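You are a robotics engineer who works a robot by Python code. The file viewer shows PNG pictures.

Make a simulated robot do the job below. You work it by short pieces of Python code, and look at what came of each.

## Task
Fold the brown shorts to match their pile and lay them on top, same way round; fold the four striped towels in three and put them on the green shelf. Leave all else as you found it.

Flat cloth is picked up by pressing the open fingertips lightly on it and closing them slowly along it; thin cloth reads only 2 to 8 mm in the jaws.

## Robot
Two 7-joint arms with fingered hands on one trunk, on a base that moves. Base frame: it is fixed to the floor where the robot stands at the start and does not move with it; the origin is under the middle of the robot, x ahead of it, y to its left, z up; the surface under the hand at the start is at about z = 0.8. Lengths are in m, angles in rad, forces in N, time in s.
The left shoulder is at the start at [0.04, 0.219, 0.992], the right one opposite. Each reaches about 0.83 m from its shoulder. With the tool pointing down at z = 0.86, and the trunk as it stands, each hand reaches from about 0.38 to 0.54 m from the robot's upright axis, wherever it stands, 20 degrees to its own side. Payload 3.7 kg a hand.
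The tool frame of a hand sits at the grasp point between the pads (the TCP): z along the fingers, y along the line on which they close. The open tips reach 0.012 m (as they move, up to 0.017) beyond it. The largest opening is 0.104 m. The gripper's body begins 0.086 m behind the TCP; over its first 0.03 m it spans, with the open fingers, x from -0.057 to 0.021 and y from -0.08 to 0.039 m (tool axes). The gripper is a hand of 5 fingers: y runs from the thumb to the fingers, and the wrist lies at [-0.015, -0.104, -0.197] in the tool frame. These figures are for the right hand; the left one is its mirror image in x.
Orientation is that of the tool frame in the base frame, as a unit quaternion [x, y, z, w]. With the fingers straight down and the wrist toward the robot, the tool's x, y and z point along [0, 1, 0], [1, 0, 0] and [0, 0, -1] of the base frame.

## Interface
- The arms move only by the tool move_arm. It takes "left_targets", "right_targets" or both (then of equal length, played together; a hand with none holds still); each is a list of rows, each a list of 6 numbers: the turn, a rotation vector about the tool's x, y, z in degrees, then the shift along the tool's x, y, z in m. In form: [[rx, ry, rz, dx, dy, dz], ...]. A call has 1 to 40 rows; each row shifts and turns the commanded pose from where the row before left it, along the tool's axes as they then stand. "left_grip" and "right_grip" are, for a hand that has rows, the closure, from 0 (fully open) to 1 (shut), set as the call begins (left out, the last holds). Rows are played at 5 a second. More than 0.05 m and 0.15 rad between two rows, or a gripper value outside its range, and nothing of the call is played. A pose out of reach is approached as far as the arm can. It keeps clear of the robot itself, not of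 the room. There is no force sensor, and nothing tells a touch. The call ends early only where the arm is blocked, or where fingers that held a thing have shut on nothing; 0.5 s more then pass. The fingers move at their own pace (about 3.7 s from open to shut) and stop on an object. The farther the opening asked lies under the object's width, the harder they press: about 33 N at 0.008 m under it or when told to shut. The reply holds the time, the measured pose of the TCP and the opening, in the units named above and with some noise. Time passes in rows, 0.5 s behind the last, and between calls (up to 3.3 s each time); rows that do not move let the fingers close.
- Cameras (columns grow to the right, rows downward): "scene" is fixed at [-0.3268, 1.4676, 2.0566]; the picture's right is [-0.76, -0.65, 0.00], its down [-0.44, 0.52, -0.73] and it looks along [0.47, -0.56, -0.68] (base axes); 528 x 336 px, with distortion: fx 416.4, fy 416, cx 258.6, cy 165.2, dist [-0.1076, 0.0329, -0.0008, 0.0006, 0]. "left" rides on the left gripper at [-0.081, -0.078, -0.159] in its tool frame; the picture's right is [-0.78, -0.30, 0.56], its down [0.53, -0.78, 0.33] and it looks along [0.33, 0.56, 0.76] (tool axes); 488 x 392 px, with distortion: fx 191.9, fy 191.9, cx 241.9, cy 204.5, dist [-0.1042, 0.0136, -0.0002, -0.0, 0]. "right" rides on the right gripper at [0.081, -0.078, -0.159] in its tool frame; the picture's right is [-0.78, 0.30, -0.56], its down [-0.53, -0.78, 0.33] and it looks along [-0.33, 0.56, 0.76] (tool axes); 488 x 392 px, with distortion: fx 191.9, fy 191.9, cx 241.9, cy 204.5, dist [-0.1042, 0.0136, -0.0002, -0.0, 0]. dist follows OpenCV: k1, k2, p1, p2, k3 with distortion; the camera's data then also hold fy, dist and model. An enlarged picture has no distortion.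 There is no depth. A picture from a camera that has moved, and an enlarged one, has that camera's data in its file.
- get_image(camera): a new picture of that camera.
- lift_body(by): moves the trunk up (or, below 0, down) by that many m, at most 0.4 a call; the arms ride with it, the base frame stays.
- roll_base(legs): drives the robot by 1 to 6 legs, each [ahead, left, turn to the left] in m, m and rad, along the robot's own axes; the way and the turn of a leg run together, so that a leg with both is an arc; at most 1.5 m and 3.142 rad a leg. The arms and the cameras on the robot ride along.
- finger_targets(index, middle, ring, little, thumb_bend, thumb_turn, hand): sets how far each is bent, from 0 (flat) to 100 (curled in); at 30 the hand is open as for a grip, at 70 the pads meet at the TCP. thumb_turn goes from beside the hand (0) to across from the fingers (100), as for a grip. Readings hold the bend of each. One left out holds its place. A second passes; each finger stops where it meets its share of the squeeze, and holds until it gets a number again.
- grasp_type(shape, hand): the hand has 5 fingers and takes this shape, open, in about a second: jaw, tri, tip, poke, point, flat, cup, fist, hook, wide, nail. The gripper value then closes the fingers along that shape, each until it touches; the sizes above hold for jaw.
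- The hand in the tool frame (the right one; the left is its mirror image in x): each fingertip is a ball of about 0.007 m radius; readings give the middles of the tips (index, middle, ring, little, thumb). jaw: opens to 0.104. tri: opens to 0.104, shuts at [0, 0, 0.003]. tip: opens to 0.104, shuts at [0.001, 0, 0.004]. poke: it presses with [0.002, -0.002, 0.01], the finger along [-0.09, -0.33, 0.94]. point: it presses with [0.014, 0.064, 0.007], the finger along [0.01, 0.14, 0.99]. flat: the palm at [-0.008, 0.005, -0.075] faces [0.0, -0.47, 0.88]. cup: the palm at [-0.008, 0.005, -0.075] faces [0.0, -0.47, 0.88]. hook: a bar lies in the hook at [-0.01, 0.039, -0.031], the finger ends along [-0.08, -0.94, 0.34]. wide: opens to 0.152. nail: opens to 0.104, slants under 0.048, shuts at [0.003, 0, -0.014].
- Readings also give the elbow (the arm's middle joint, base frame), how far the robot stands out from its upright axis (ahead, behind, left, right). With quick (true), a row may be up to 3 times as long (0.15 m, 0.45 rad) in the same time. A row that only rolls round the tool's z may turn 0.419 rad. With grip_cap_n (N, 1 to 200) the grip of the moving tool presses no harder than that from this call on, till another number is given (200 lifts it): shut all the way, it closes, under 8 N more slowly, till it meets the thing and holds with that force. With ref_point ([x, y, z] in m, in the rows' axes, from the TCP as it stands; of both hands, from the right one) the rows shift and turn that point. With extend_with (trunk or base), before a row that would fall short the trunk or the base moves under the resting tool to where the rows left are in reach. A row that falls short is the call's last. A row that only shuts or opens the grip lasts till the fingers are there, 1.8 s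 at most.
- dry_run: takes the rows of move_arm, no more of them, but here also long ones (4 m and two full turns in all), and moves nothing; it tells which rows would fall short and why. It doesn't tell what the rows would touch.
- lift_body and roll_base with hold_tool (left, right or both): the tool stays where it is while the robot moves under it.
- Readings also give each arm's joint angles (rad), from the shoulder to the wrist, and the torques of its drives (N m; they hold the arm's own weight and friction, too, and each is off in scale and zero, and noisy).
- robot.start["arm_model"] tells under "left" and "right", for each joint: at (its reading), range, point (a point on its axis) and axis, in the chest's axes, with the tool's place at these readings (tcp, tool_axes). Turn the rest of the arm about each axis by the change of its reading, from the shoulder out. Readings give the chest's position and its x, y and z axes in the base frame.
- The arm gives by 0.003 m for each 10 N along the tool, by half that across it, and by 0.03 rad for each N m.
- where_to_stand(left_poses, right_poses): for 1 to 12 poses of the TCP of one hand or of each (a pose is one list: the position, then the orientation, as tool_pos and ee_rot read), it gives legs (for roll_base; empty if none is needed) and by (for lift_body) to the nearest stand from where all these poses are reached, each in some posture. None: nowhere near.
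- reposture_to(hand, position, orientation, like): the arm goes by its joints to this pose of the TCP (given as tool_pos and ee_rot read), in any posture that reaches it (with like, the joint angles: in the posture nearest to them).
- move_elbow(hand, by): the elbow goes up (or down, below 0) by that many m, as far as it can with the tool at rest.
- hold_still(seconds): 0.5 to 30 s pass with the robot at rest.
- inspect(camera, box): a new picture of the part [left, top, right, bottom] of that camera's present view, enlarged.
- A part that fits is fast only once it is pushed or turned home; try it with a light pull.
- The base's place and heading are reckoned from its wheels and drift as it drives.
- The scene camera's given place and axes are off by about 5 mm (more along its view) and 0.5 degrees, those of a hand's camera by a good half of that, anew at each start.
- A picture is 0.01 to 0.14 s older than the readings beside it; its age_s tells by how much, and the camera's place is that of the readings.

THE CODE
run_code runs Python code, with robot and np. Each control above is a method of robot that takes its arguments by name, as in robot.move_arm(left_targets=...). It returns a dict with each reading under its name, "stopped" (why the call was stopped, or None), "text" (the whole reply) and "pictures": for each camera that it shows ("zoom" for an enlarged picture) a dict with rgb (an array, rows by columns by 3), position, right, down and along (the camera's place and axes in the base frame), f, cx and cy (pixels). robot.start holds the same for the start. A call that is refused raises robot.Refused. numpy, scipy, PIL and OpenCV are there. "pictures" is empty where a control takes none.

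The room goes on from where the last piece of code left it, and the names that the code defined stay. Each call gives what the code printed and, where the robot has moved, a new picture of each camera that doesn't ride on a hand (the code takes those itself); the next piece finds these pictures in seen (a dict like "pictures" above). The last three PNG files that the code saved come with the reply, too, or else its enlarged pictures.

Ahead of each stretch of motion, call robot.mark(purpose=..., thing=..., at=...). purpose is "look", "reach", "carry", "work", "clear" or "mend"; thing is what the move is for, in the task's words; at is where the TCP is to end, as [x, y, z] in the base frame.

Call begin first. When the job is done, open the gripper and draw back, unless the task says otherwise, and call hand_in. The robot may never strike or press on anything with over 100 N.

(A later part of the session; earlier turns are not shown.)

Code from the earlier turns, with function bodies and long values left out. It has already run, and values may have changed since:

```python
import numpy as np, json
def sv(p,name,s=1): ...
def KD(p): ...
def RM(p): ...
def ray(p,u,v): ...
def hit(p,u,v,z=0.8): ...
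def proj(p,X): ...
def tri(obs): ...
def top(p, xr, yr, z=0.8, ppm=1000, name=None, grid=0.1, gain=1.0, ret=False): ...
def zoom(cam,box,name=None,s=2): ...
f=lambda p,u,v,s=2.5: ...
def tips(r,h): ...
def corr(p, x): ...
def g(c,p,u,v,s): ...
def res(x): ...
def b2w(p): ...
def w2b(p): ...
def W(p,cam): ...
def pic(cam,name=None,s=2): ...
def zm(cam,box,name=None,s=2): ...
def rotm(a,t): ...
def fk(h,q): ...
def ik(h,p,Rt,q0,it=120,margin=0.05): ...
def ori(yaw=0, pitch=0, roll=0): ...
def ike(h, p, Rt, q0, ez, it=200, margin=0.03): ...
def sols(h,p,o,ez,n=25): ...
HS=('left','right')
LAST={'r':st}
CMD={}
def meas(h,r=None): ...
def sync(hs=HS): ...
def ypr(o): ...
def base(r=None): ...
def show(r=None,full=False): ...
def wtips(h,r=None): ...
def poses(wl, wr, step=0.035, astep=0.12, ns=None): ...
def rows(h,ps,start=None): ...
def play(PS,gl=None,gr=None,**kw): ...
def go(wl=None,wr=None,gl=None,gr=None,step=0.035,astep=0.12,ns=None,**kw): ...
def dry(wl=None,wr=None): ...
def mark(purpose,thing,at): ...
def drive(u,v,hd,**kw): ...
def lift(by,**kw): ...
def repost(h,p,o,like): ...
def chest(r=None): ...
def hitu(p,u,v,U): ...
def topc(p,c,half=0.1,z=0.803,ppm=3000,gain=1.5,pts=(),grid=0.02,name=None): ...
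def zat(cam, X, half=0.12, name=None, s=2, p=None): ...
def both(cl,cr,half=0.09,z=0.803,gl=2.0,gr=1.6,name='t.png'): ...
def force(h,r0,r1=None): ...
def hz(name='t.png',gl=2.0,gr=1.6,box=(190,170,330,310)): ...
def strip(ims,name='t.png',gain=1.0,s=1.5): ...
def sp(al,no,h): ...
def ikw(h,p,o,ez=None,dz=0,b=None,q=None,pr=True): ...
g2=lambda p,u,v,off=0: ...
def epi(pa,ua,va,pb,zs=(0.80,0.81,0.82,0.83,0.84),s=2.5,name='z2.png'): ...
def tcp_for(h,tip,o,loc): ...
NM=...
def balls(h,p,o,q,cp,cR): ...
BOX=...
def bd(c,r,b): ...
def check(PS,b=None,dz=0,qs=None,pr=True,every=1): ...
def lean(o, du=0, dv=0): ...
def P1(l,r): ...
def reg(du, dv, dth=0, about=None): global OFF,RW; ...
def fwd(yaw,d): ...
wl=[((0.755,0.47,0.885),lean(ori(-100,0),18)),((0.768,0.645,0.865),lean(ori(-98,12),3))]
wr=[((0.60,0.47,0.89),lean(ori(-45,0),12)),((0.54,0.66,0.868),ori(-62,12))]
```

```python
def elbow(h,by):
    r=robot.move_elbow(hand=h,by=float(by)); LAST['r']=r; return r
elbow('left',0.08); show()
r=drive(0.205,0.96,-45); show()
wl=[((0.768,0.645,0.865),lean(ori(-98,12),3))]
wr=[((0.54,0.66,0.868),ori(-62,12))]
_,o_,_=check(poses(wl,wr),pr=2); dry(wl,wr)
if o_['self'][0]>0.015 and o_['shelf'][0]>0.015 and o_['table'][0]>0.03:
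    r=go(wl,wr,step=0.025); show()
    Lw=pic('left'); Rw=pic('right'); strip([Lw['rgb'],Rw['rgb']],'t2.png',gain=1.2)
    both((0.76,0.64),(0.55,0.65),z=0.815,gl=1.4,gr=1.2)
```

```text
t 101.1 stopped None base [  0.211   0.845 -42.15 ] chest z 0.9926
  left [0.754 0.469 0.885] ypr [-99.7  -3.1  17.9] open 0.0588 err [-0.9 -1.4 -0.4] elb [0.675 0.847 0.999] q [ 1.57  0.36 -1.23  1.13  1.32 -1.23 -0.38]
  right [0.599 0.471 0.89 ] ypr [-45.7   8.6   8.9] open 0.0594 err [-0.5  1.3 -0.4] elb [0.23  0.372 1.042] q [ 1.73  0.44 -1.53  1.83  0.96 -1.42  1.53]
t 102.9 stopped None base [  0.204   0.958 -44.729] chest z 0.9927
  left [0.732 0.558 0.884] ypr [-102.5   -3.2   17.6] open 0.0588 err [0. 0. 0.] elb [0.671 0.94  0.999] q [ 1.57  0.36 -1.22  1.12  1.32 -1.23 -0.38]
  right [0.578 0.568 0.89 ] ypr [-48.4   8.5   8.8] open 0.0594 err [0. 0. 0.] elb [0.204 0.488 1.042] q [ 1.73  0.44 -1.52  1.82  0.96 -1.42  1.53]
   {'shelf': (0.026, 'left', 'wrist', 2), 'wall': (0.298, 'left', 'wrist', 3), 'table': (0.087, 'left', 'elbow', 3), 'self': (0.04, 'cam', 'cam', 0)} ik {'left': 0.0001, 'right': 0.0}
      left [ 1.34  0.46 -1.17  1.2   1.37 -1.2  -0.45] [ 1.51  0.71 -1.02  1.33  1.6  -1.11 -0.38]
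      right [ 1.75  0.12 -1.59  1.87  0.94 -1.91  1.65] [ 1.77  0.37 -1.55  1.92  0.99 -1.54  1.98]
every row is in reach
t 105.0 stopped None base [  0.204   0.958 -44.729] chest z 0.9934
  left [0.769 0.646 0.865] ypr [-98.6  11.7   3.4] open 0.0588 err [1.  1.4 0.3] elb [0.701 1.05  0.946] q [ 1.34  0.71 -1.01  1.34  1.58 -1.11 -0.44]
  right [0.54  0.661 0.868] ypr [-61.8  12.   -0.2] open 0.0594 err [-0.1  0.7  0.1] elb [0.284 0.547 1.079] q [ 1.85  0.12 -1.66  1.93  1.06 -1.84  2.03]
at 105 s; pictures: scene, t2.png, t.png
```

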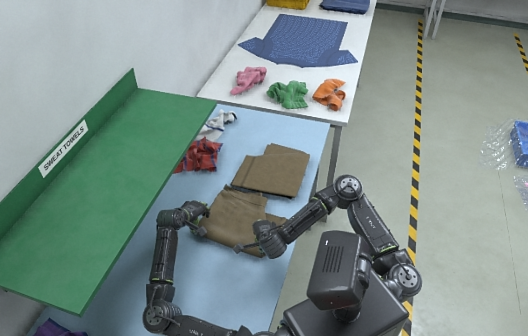

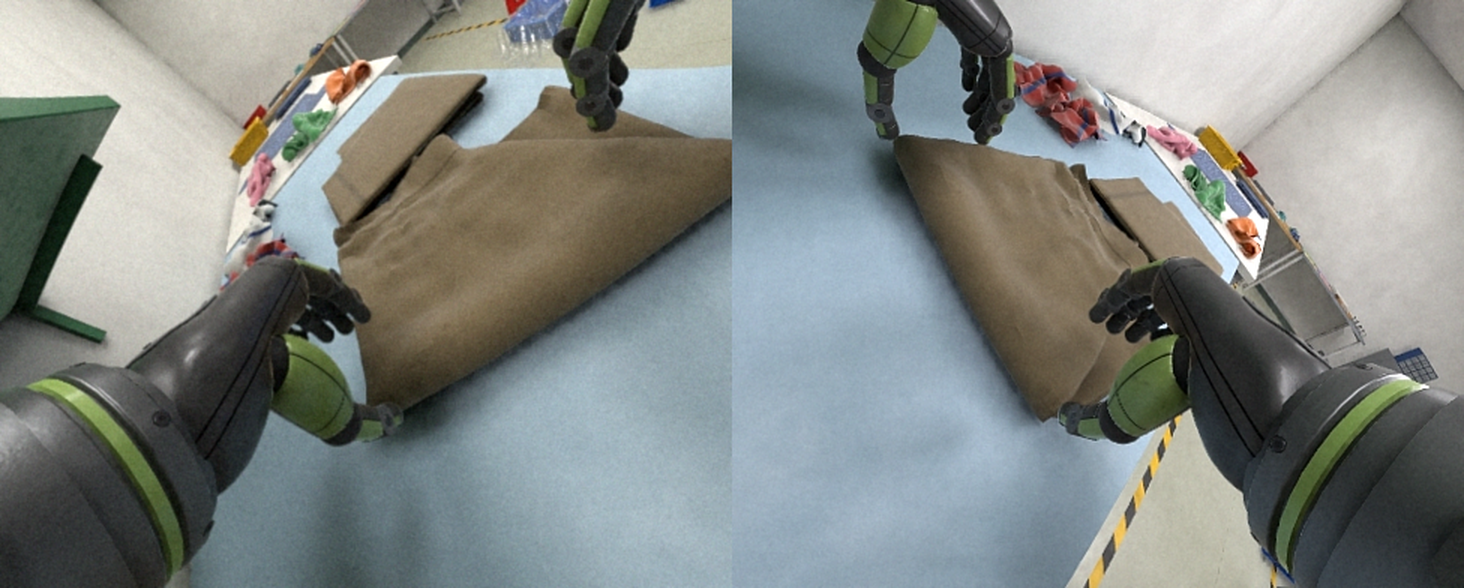

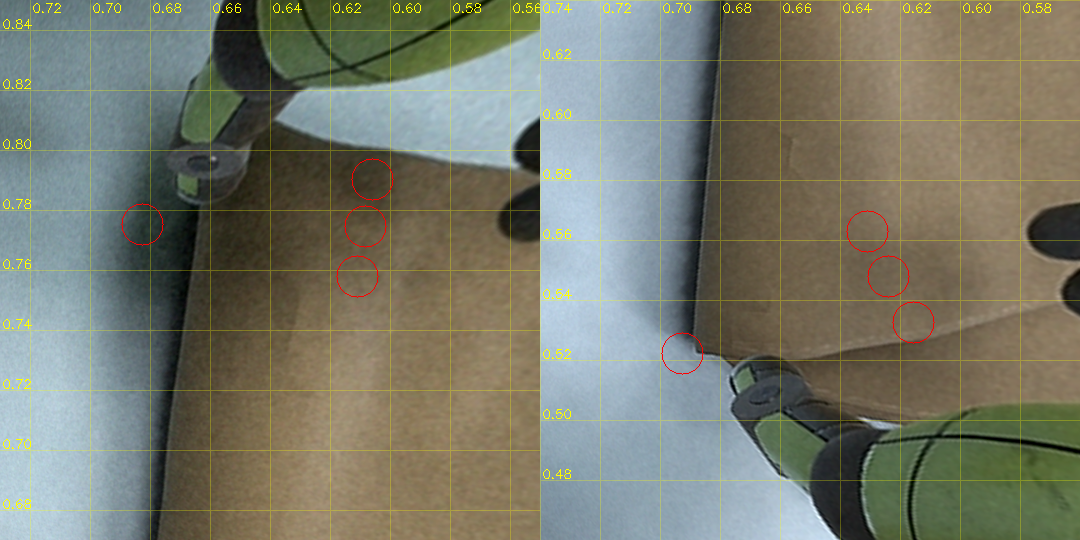

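```python
z=zm('scene',[180,165,310,275],'z1.png',2.5)
top(z,(0.42,0.86),(0.3,0.8),z=0.82,ppm=1800,name='t.png',grid=0.05)
zl_=zm('left',[200,40,420,200],'z2.png',2.5)
```

```text
at 105 s; pictures: z1.png, t.png, z2.png
```

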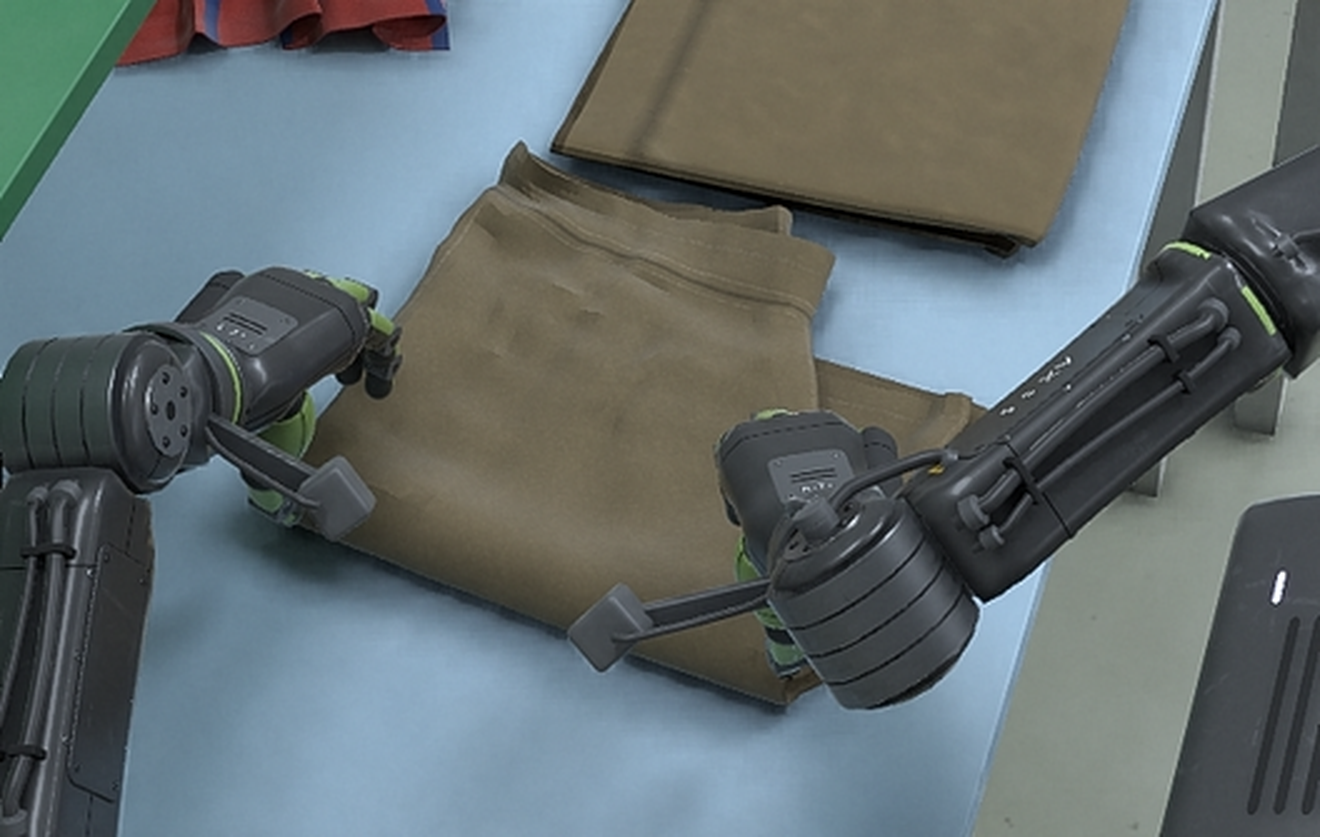

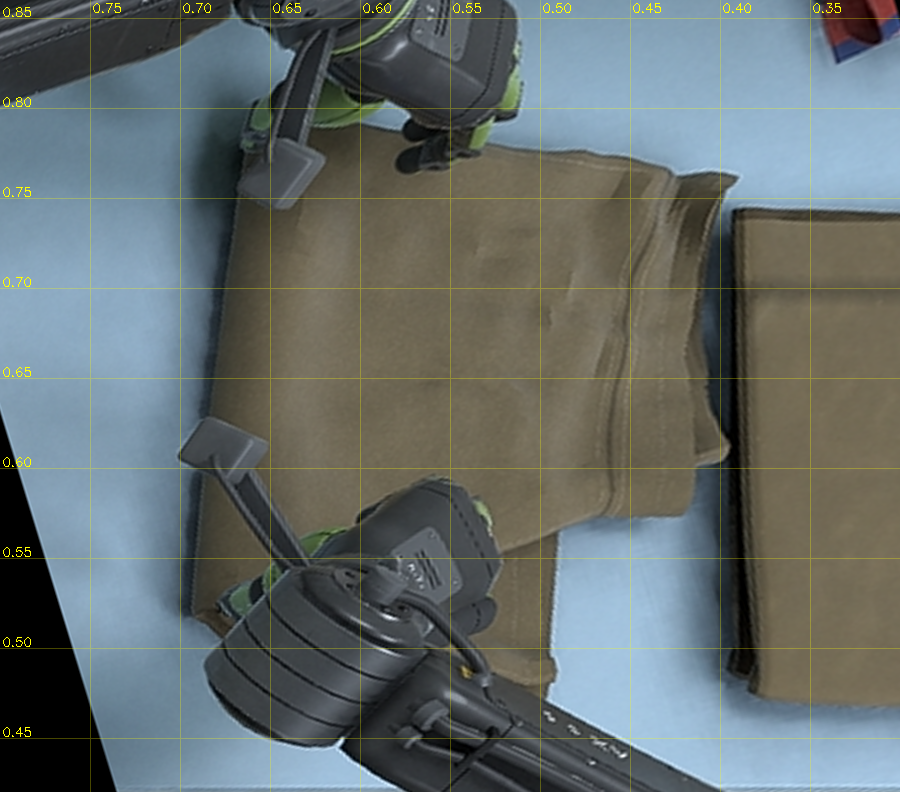

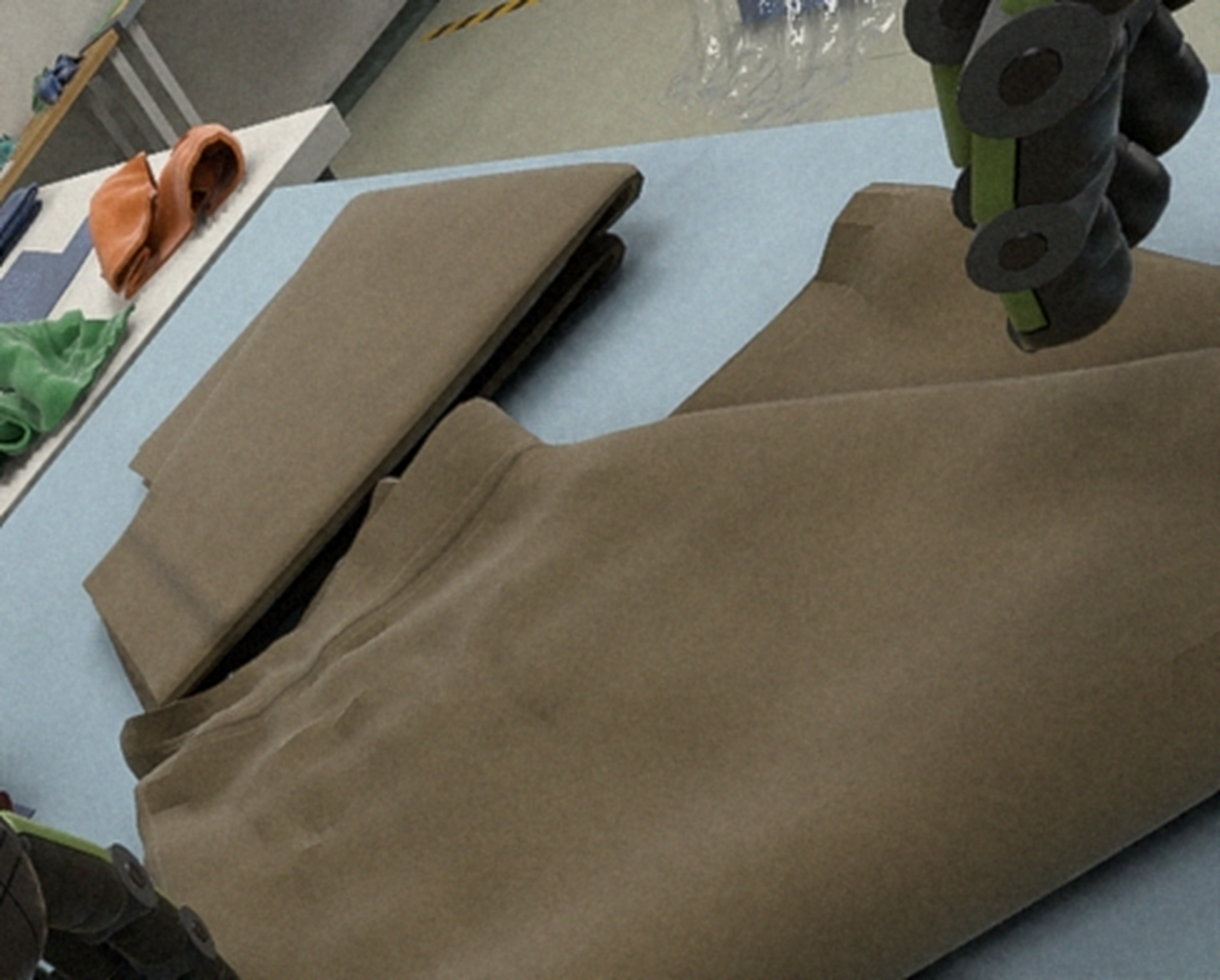

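```python
pl=np.array([0.774,0.651,0.845]); pr=np.array([0.546,0.674,0.845])
wl=[(pl.copy(),ori(-96,10)),(pl+[0,0,-0.032],None)]; wr=[(pr.copy(),ori(-65,10)),(pr+[0,0,-0.032],None)]
check(poses(wl,wr),pr=2); dry(wl,wr)
r0=go(wl[:1],wr[:1],gl=0.64,gr=0.62,ns=[5])
r=go(wl[1:],wr[1:],step=0.006); show(full=True)
for h in HS: print(h,force(h,r0),wtips(h)[[0,1,2,4],2])
hz(gl=1.4,gr=1.2,box=(180,170,340,330))
```

```text
{'shelf': (0.042, 'left', 'wrist', 0), 'wall': (0.289, 'left', 'wrist', 1), 'table': (0.064, 'right', 'palm', 1), 'self': (0.076, 'cam', 'cam', 0)} ik {'left': 0.0, 'right': 0.0}
      left [ 1.25  0.71 -1.03  1.29  1.58 -1.12 -0.46] [ 1.31  0.71 -1.02  1.3   1.59 -1.06 -0.44]
      right [ 1.75  0.04 -1.74  1.87  1.01 -1.86  2.09] [ 1.8   0.05 -1.68  1.87  1.06 -1.83  2.13]
every row is in reach
t 108.8 stopped None base [  0.204   0.958 -44.729] chest z 0.993
  left [0.774 0.653 0.82 ] ypr [-96.1  10.4   0. ] open 0.0364 err [0.3 1.6 6.9] elb [0.698 1.052 0.926] q [ 1.26  0.71 -1.01  1.3   1.58 -1.08 -0.46]
     tq [10.77, 0.92, 3.61, 1.34, 0.0, -0.25, -0.12] bend [55.0, 56.0, 55.0, 55.0, 56.0, 100.0] 
     tips [[-0.0058, 0.0268, 0.0041], [0.0111, 0.0256, 0.0039], [0.0266, 0.0268, 0.0002], [0.0428, 0.0281, -0.0123], [0.002, -0.024, 0.0029]]
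  right [0.546 0.675 0.819] ypr [-65.   10.1   0.3] open 0.0398 err [-0.3  0.6  5.9] elb [0.304 0.56  1.062] q [ 1.8   0.04 -1.76  1.88  1.05 -1.79  2.15]
     tq [7.89, -0.55, 2.85, -1.53, 0.33, 0.12, -0.28] bend [55.0, 54.0, 55.0, 54.0, 55.0, 100.0] 
     tips [[0.0062, 0.0272, 0.0039], [-0.011, 0.0268, 0.0036], [-0.0279, 0.0278, -0.0003], [-0.042, 0.0299, -0.0117], [-0.0005, -0.0259, 0.0018]]
left [ 0.618 -0.215  6.949] [0.821 0.821 0.825 0.813]
right [-0.006 -0.091 10.51 ] [0.82  0.82  0.824 0.813]
at 109 s; pictures: scene, t.png
```

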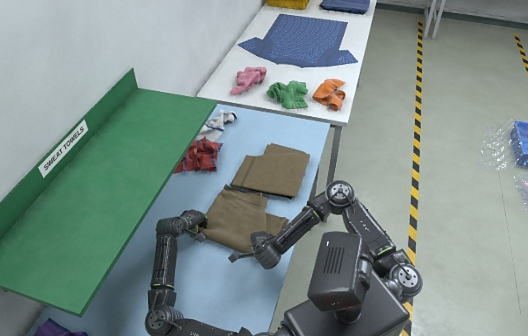

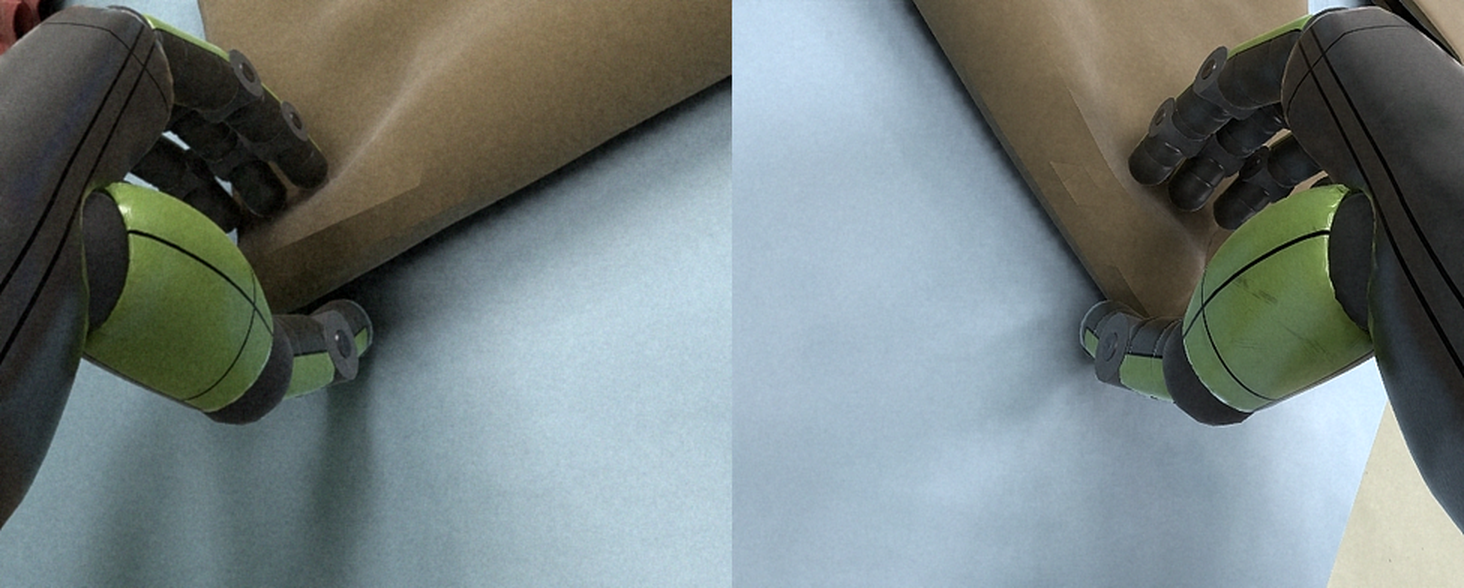

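```python
mark('carry','brown shorts',(0.49,0.36,0.845))
r=go([(np.r_[pl[:2],0.815]+fwd(-96,0.008),ori(-96,24))],[(np.r_[pr[:2],0.815]+fwd(-75,0.008),ori(-65,24))],gl=1,gr=1,ns=[9])
for h in HS: print(h,force(h,r0),wtips(h)[[0,1,2,4],2],r[h+'_bend'],r[h+'_opening'])
hz(gl=1.4,gr=1.2,box=(180,170,340,330),name='t2.png')
pL=CMD['left'][0].copy(); pR=CMD['right'][0].copy()
r=go([(pL+[0,0,0.02],None),(pL+[-0.005,-0.015,0.05],lean(ori(-96,26),8))],[(pR+[0,0,0.02],None),(pR+[-0.005,-0.015,0.05],lean(ori(-65,24),6))],step=0.01); show()
for h in HS: print(h,r[h+'_bend'],r[h+'_opening'])
Lw=pic('left'); Rw=pic('right'); strip([Lw['rgb'],Rw['rgb']],'t.png',gain=1.2)
z=zm('scene',[180,165,310,275],'z1.png',2.5)
```

```text
left [-1.928 -1.138  6.955] [0.82  0.819 0.822 0.815] [68.0, 70.0, 71.0, 72.0, 64.0, 100.0] 0.0
right [3.988 0.997 7.223] [0.819 0.817 0.818 0.815] [65.0, 69.0, 71.0, 72.0, 68.0, 100.0] 0.0
t 113.0 stopped None base [  0.204   0.958 -44.729] chest z 0.9927
  left [0.768 0.629 0.865] ypr [-99.8  25.    8.7] open 0.0 err [0.2 0.9 0.4] elb [0.698 1.075 0.917] q [ 1.2   0.77 -0.94  1.46  1.57 -0.84 -0.5 ]
  right [0.542 0.65  0.865] ypr [-67.4  26.3   6.1] open 0.0 err [-0.8 -1.2 -0.3] elb [0.296 0.573 1.109] q [ 1.96  0.03 -1.88  2.02  0.94 -1.86  2.35]
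left [67.0, 70.0, 71.0, 72.0, 65.0, 100.0] 0.0
right [64.0, 70.0, 72.0, 72.0, 69.0, 100.0] 0.0
at 113 s; pictures: scene, t2.png, t.png, z1.png
```

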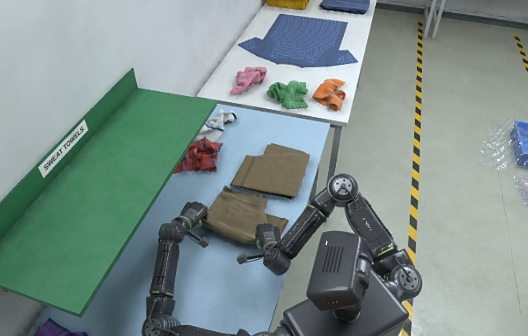

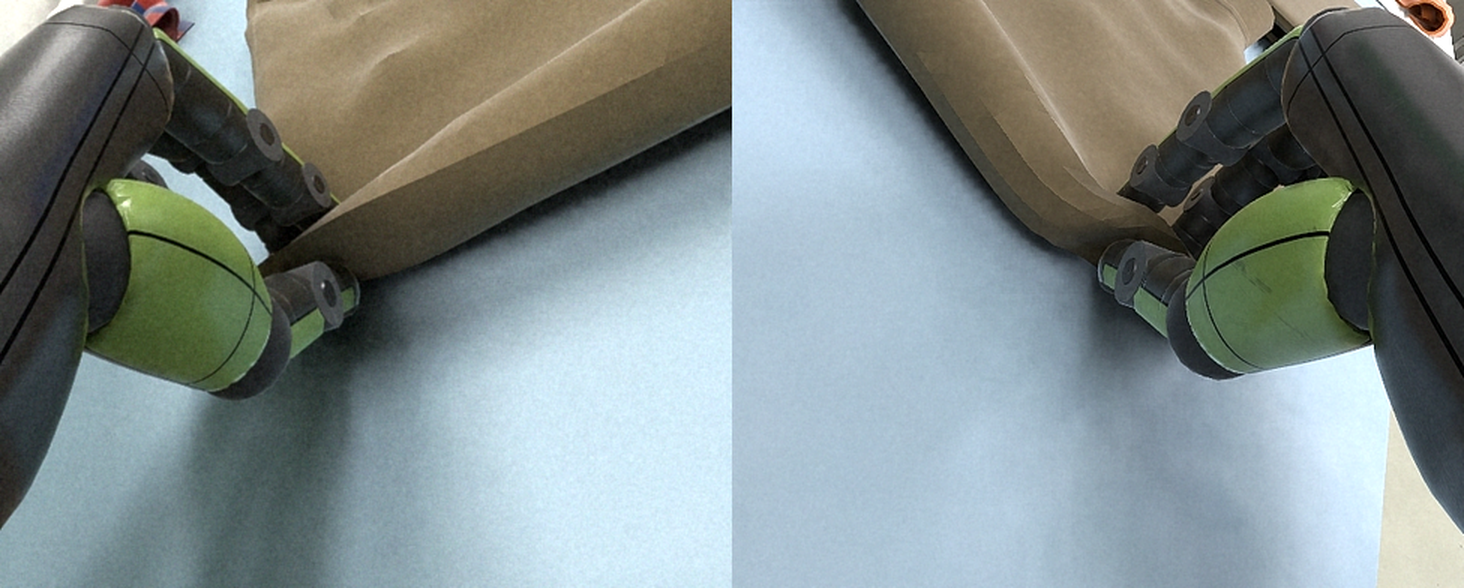

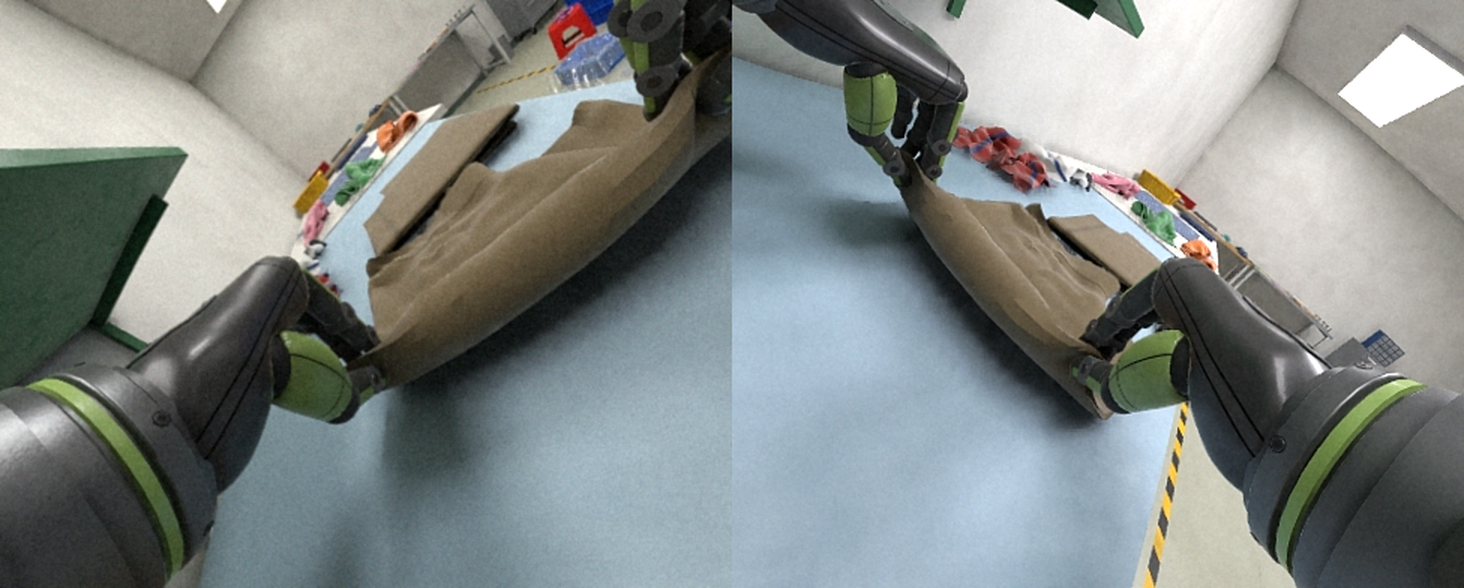

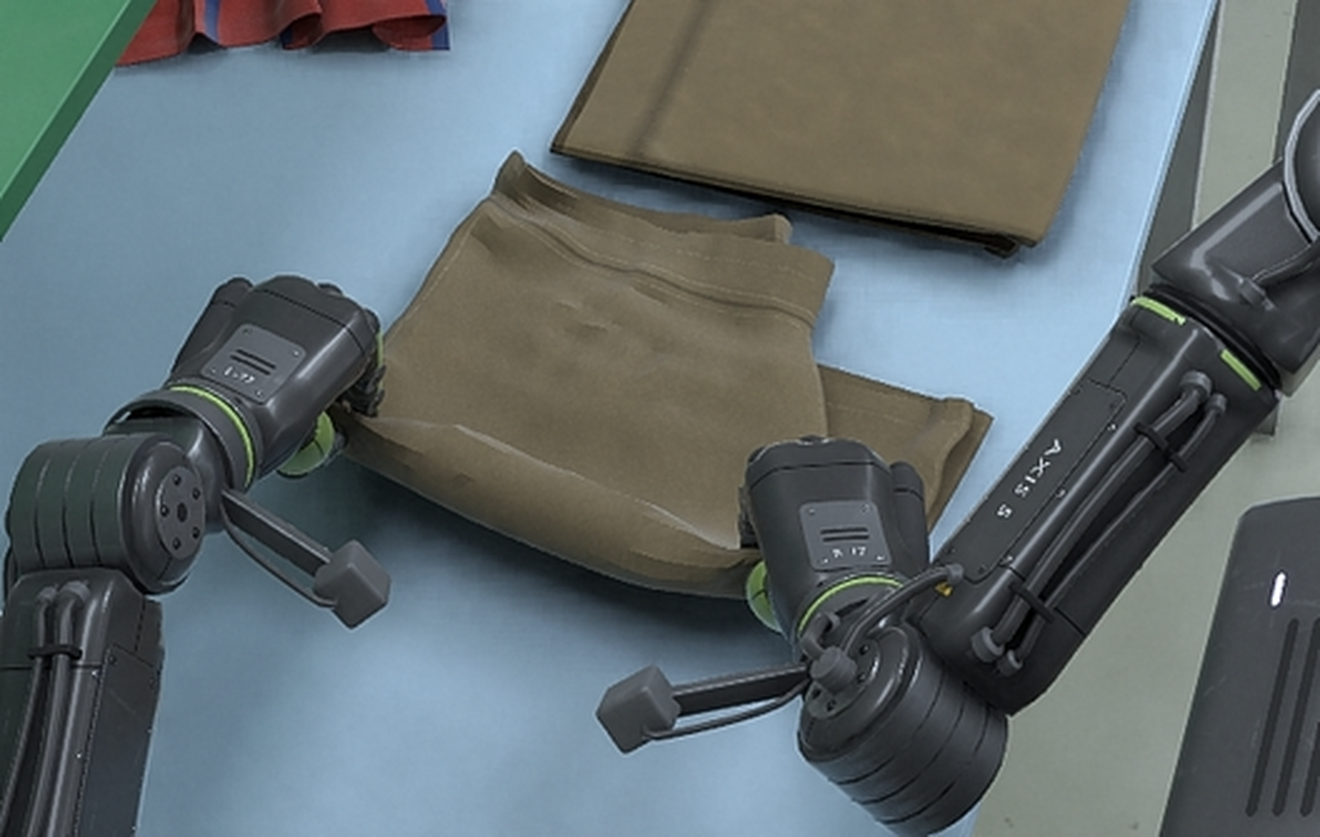

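```python
zr_=zm('right',[205,205,295,295],'z2.png',2)
zl_=zm('left',[380,10,488,120],'z1.png',2)
print(LAST['r']['left_fingertips'],LAST['r']['right_fingertips'])
```

```text
[[-0.0068, 0.0056, 0.0057], [0.0119, 0.0052, 0.0061], [0.027, 0.0017, 0.001], [0.0418, 0.0018, -0.0113], [0.0006, -0.0125, 0.0019]] [[0.0061, 0.0099, 0.0057], [-0.0094, 0.0064, 0.0047], [-0.0281, -0.0003, 0.001], [-0.0419, 0.0024, -0.0118], [0.0036, -0.0072, 0.0021]]
at 113 s; pictures: z2.png, z1.png
```

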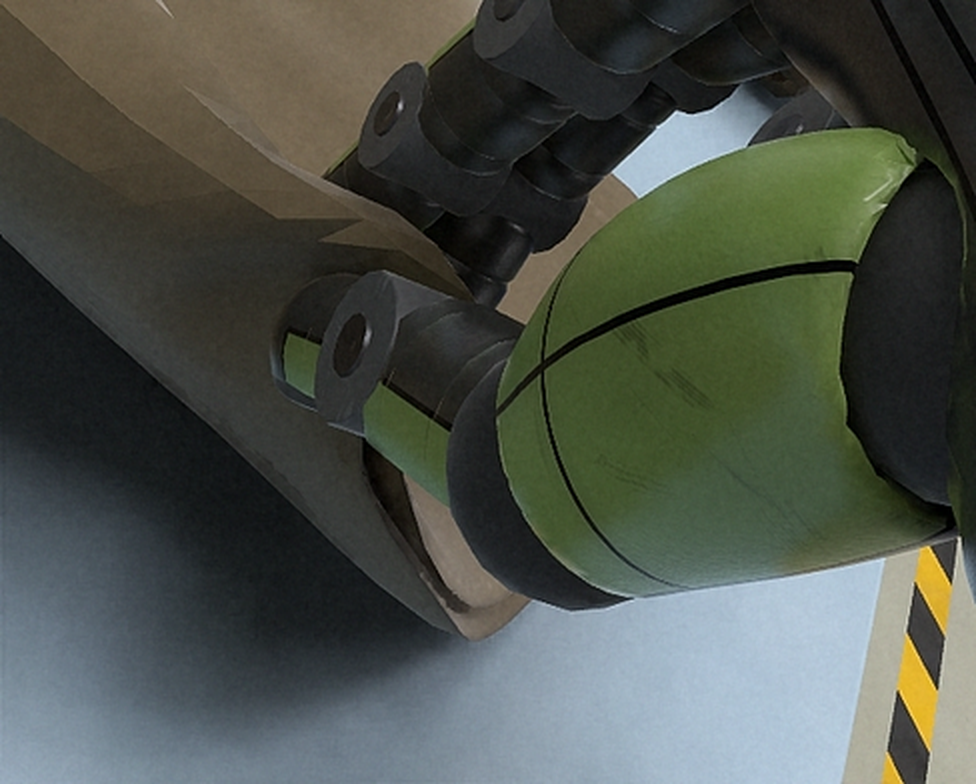

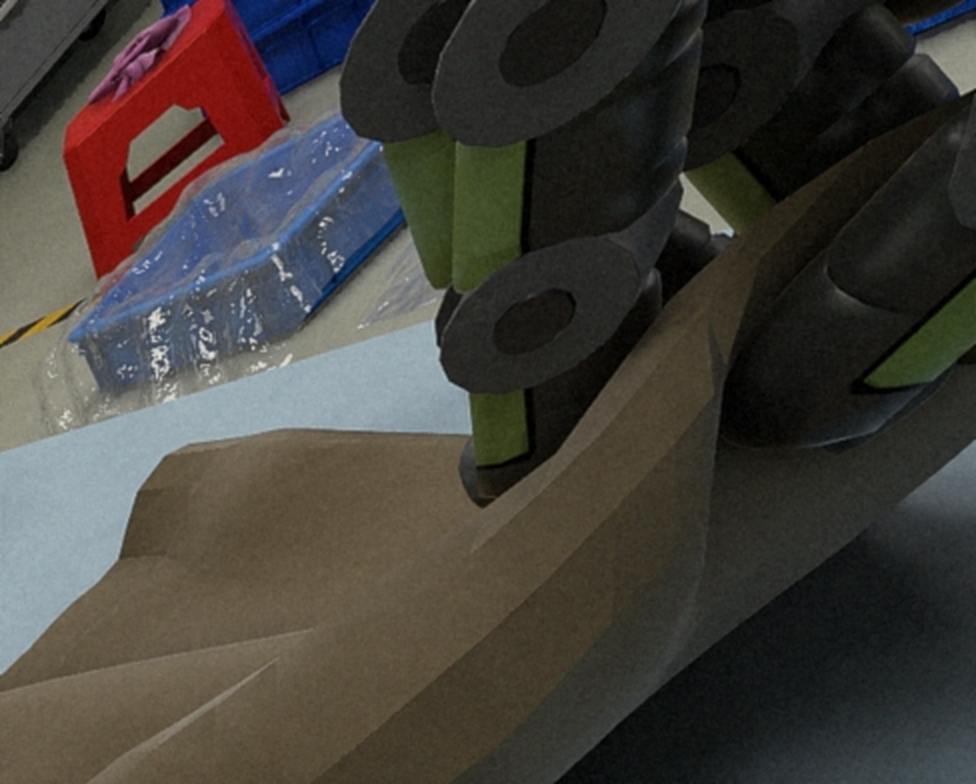

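```python
def pair(c,phi,half,z,pl_=30,pr_=30,yl=-91,yr=-62,ln=0):
    d=np.array([np.cos(np.radians(phi)),np.sin(np.radians(phi))])*half
    return (np.r_[np.array(c)+d,z],lean(ori(phi+yl,pl_),ln)),(np.r_[np.array(c)-d,z],lean(ori(phi+yr,pr_),ln))
print(np.linalg.norm(CMD['left'][0]-CMD['right'][0]))
HF=0.1145
seq=[pair((0.645,0.605),5,HF,0.93,34,28,ln=10),pair((0.62,0.575),25,HF,1.04,36,30,ln=4),pair((0.60,0.565),45,HF,1.135,35,35,yr=-66)]
wl=[s[0] for s in seq]; wr=[s[1] for s in seq]
qs,_,_=check(poses(wl,wr),pr=2); dry(wl,wr)
B4=(0.0,0.245,0)
for u,zz,p_ in ((0.60,1.135,35),(0.755,1.11,38),(0.62,0.99,40),(0.485,0.85,42)):
    l,r_=pair((u,0.245),90,HF,zz,p_,p_,yr=-68); qs,_,_=check(P1(l,r_),b=B4,qs=qs,pr=2)
```

```text
0.22628860631568504
   {'shelf': (0.045, 'left', 'fing', 6), 'wall': (0.322, 'left', 'wrist', 0), 'table': (0.06, 'left', 'elbow', 0), 'self': (0.082, 'cam', 'cam', 9)} ik {'left': 0.0001, 'right': 0.0002}
      left [ 1.2   0.5  -0.94  1.52  0.69 -1.68 -0.39] [ 1.74  0.81 -0.89  1.86  1.5  -0.7   0.92]
      right [ 2.01  0.1  -1.91  1.77  0.78 -1.82  0.82] [ 2.37  0.8  -1.81  2.19  1.38 -0.77  2.31]
every row is in reach
   {'shelf': (0.192, 'left', 'tips', 0), 'wall': (0.506, 'right', 'fing', 0), 'table': (0.21, 'left', 'elbow', 0), 'self': (0.076, 'cam', 'cam', 0)} ik {'left': 0.0001, 'right': 0.0001}
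      left [ 1.73  0.47 -0.94  1.65  0.66 -1.56  0.85] [ 1.73  0.47 -0.94  1.65  0.66 -1.56  0.85]
      right [ 2.31  0.7  -1.83  1.6   1.38 -0.73  0.78] [ 2.31  0.7  -1.83  1.6   1.38 -0.73  0.78]
   {'shelf': (0.037, 'left', 'tips', 0), 'wall': (0.354, 'right', 'fing', 0), 'table': (0.201, 'left', 'elbow', 0), 'self': (0.077, 'cam', 'cam', 0)} ik {'left': 0.0002, 'right': 0.0002}
      left [ 1.71  0.25 -1.01  0.97  0.56 -1.05  0.66] [ 1.71  0.25 -1.01  0.97  0.56 -1.05  0.66]
      right [ 2.01  0.37 -1.73  0.86  1.68 -0.54  0.2 ] [ 2.01  0.37 -1.73  0.86  1.68 -0.54  0.2 ]
   {'shelf': (0.184, 'left', 'fing', 0), 'wall': (0.491, 'right', 'fing', 0), 'table': (0.131, 'left', 'elbow', 0), 'self': (0.078, 'cam', 'cam', 0)} ik {'left': 0.0, 'right': 0.0003}
      left [ 1.38  0.59 -1.06  1.88  0.32 -1.37  1.06] [ 1.38  0.59 -1.06  1.88  0.32 -1.37  1.06]
      right [ 1.98  0.81 -1.84  1.83  0.62 -0.62  1.31] [ 1.98  0.81 -1.84  1.83  0.62 -0.62  1.31]
   {'shelf': (0.37, 'left', 'fing', 0), 'wall': (0.628, 'right', 'fing', 0), 'table': (0.078, 'right', 'palm', 0), 'self': (0.079, 'cam', 'cam', 0)} ik {'left': 0.0, 'right': 0.0002}
      left [ 1.    0.75 -1.27  2.4  -0.15 -1.57  1.34] [ 1.    0.75 -1.27  2.4  -0.15 -1.57  1.34]
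      right [ 1.55  1.03 -1.83  2.38 -0.1  -0.96  1.66] [ 1.55  1.03 -1.83  2.38 -0.1  -0.96  1.66]
at 113 s; pictures: scene
```

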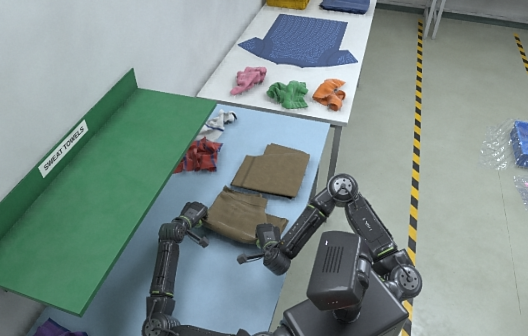

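```python
r=go(wl,wr,step=0.022,astep=0.09); show()
for h in HS: print(h,r[h+'_bend'],r[h+'_opening'])
z=zm('scene',[170,130,330,270],'z1.png',2.5)
Lw=pic('left'); Rw=pic('right'); strip([Lw['rgb'],Rw['rgb']],'t.png',gain=1.2)
```

```text
t 116.7 stopped None base [  0.204   0.958 -44.729] chest z 0.992
  left [0.68  0.646 1.136] ypr [-46.   35.    0.2] open 0.0 err [-0.9 -0.1  0.6] elb [0.684 0.985 1.053] q [ 1.74  0.49 -0.92  1.8   0.69 -1.69  0.91]
  right [0.518 0.482 1.135] ypr [-21.1  35.1  -0. ] open 0.0 err [-1.  -2.1  0. ] elb [0.045 0.506 1.157] q [ 2.37  0.81 -1.81  1.77  1.38 -0.78  0.82]
left [67.0, 70.0, 71.0, 72.0, 65.0, 100.0] 0.0
right [64.0, 70.0, 72.0, 72.0, 69.0, 99.0] 0.0
at 117 s; pictures: scene, z1.png, t.png
```

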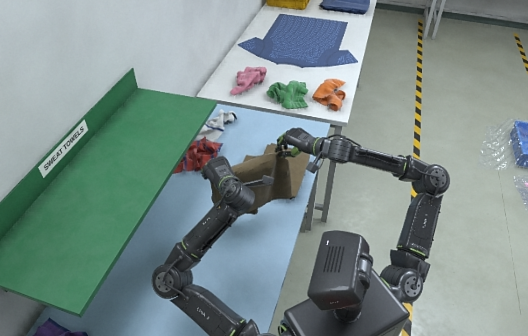

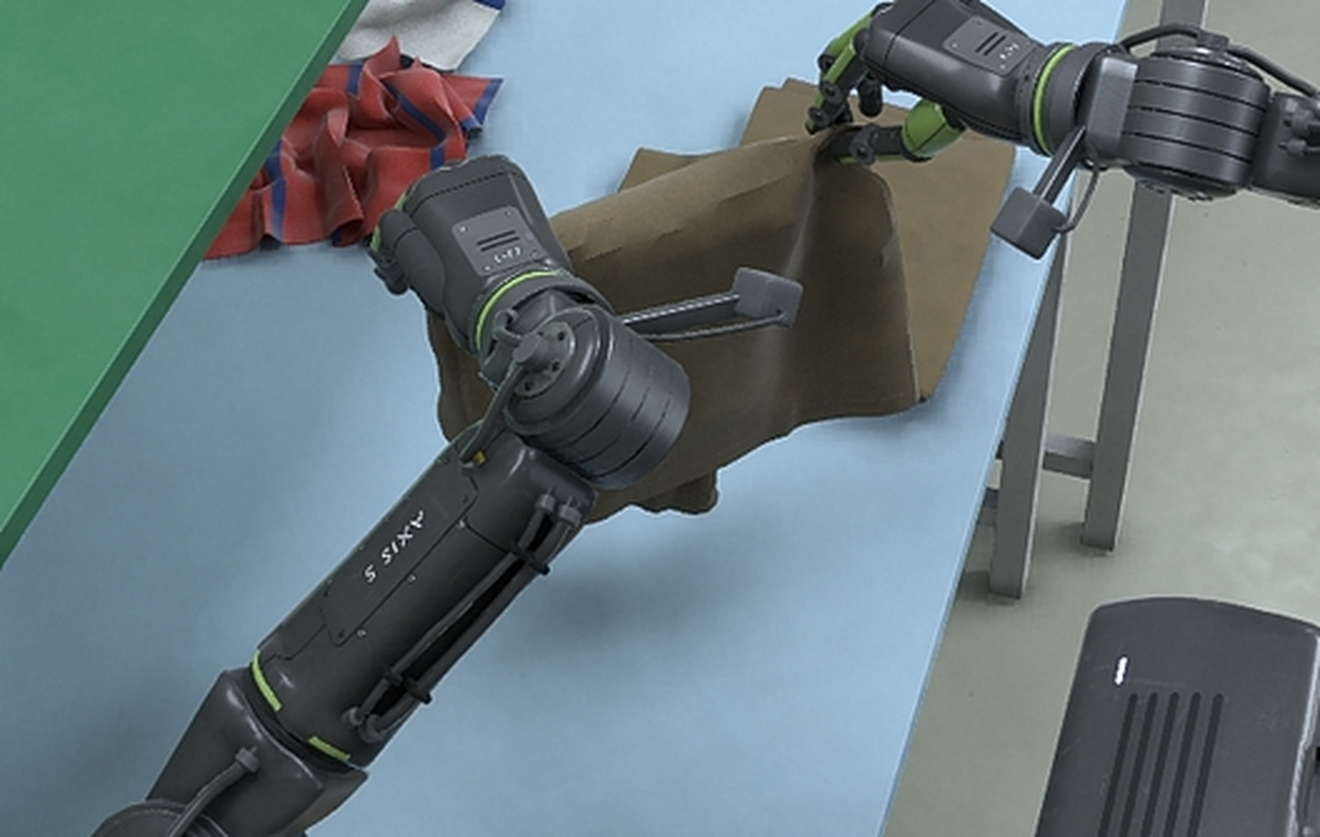

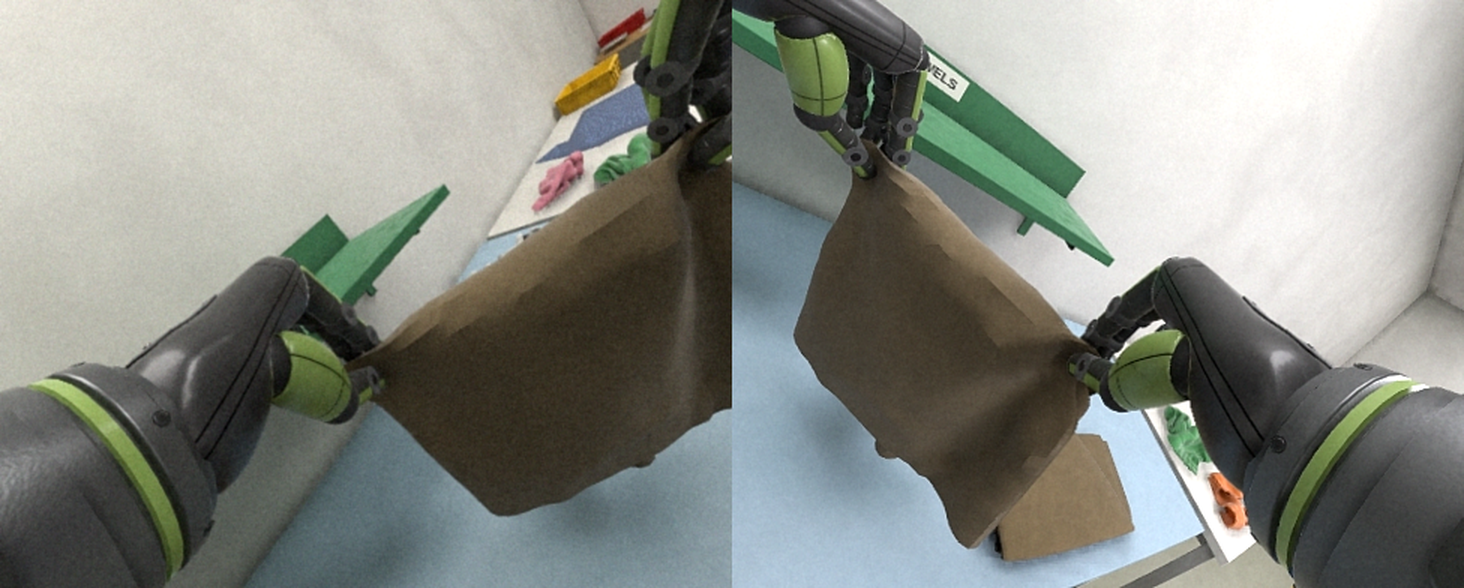

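```python
def sweep(u,v,hd,n=8):
    b=base(); a=np.radians(b[2]); Rb=lambda t:np.array([[np.cos(t),-np.sin(t)],[np.sin(t),np.cos(t)]])
    dl=Rb(a).T@np.array([u-b[0],v-b[1]]); t=np.radians(hd-b[2])
    Af=lambda t:(np.array([[np.sin(t),-(1-np.cos(t))],[1-np.cos(t),np.sin(t)]])/t if abs(t)>1e-5 else np.eye(2))
    dl=np.linalg.solve(Af(t),dl); cp,cR=chest(); res={}
    Bs={h:balls(h,*CMD[h],LAST['r'][h+'_joint angles'],cp,cR) for h in HS}
    for s in np.linspace(0,1,n+1):
        pos=b[:2]+Rb(a)@Af(t*s)@dl*s
        for h in HS:
            c,rr=Bs[h]; c=c.copy(); c[:,:2]=pos+(c[:,:2]-b[:2])@Rb(t*s).T
            for k,bx in BOX.items():
                d=bd(c,rr,bx); k='shelf' if k[:2]=='br' else k
                if k not in res or d.min()<res[k][0]: res[k]=(round(float(d.min()),3),h,NM[d.argmin()],float(s))
        ch=max((pos+Rb(a+t*s)@np.array([0.10,y]))[0] for y in (-0.145,0.145))
        if 'chest' not in res or 0.425-ch<res['chest'][0]: res['chest']=(round(0.425-ch,3),float(s))
    print('  ',res); return res
sweep(0.0,0.235,0)
r=drive(0.0,0.235,0); show()
z=zm('scene',[200,70,350,220],'z1.png',2.5)
Lw=pic('left'); Rw=pic('right'); strip([Lw['rgb'],Rw['rgb']],'t.png',gain=1.2)
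```

```text
{'shelf': (0.092, 'left', 'elbow', 0.0), 'wall': (0.407, 'left', 'elbow', 0.0), 'table': (0.162, 'left', 'ua2', 0.0), 'chest': (np.float64(0.048), 0.0)}
t 124.0 stopped None base [0.003 0.236 0.65 ] chest z 0.9922
  left [0.557 0.353 1.135] ypr [-0.6 35.   0.1] open 0.0 err [0. 0. 0.] elb [0.319 0.594 1.053] q [ 1.74  0.5  -0.92  1.8   0.69 -1.69  0.91]
  right [0.56  0.123 1.135] ypr [24.3 35.1  0. ] open 0.0 err [0. 0. 0.] elb [ 0.213 -0.197  1.157] q [ 2.37  0.81 -1.81  1.77  1.38 -0.78  0.82]
at 124 s; pictures: scene, z1.png, t.png
```

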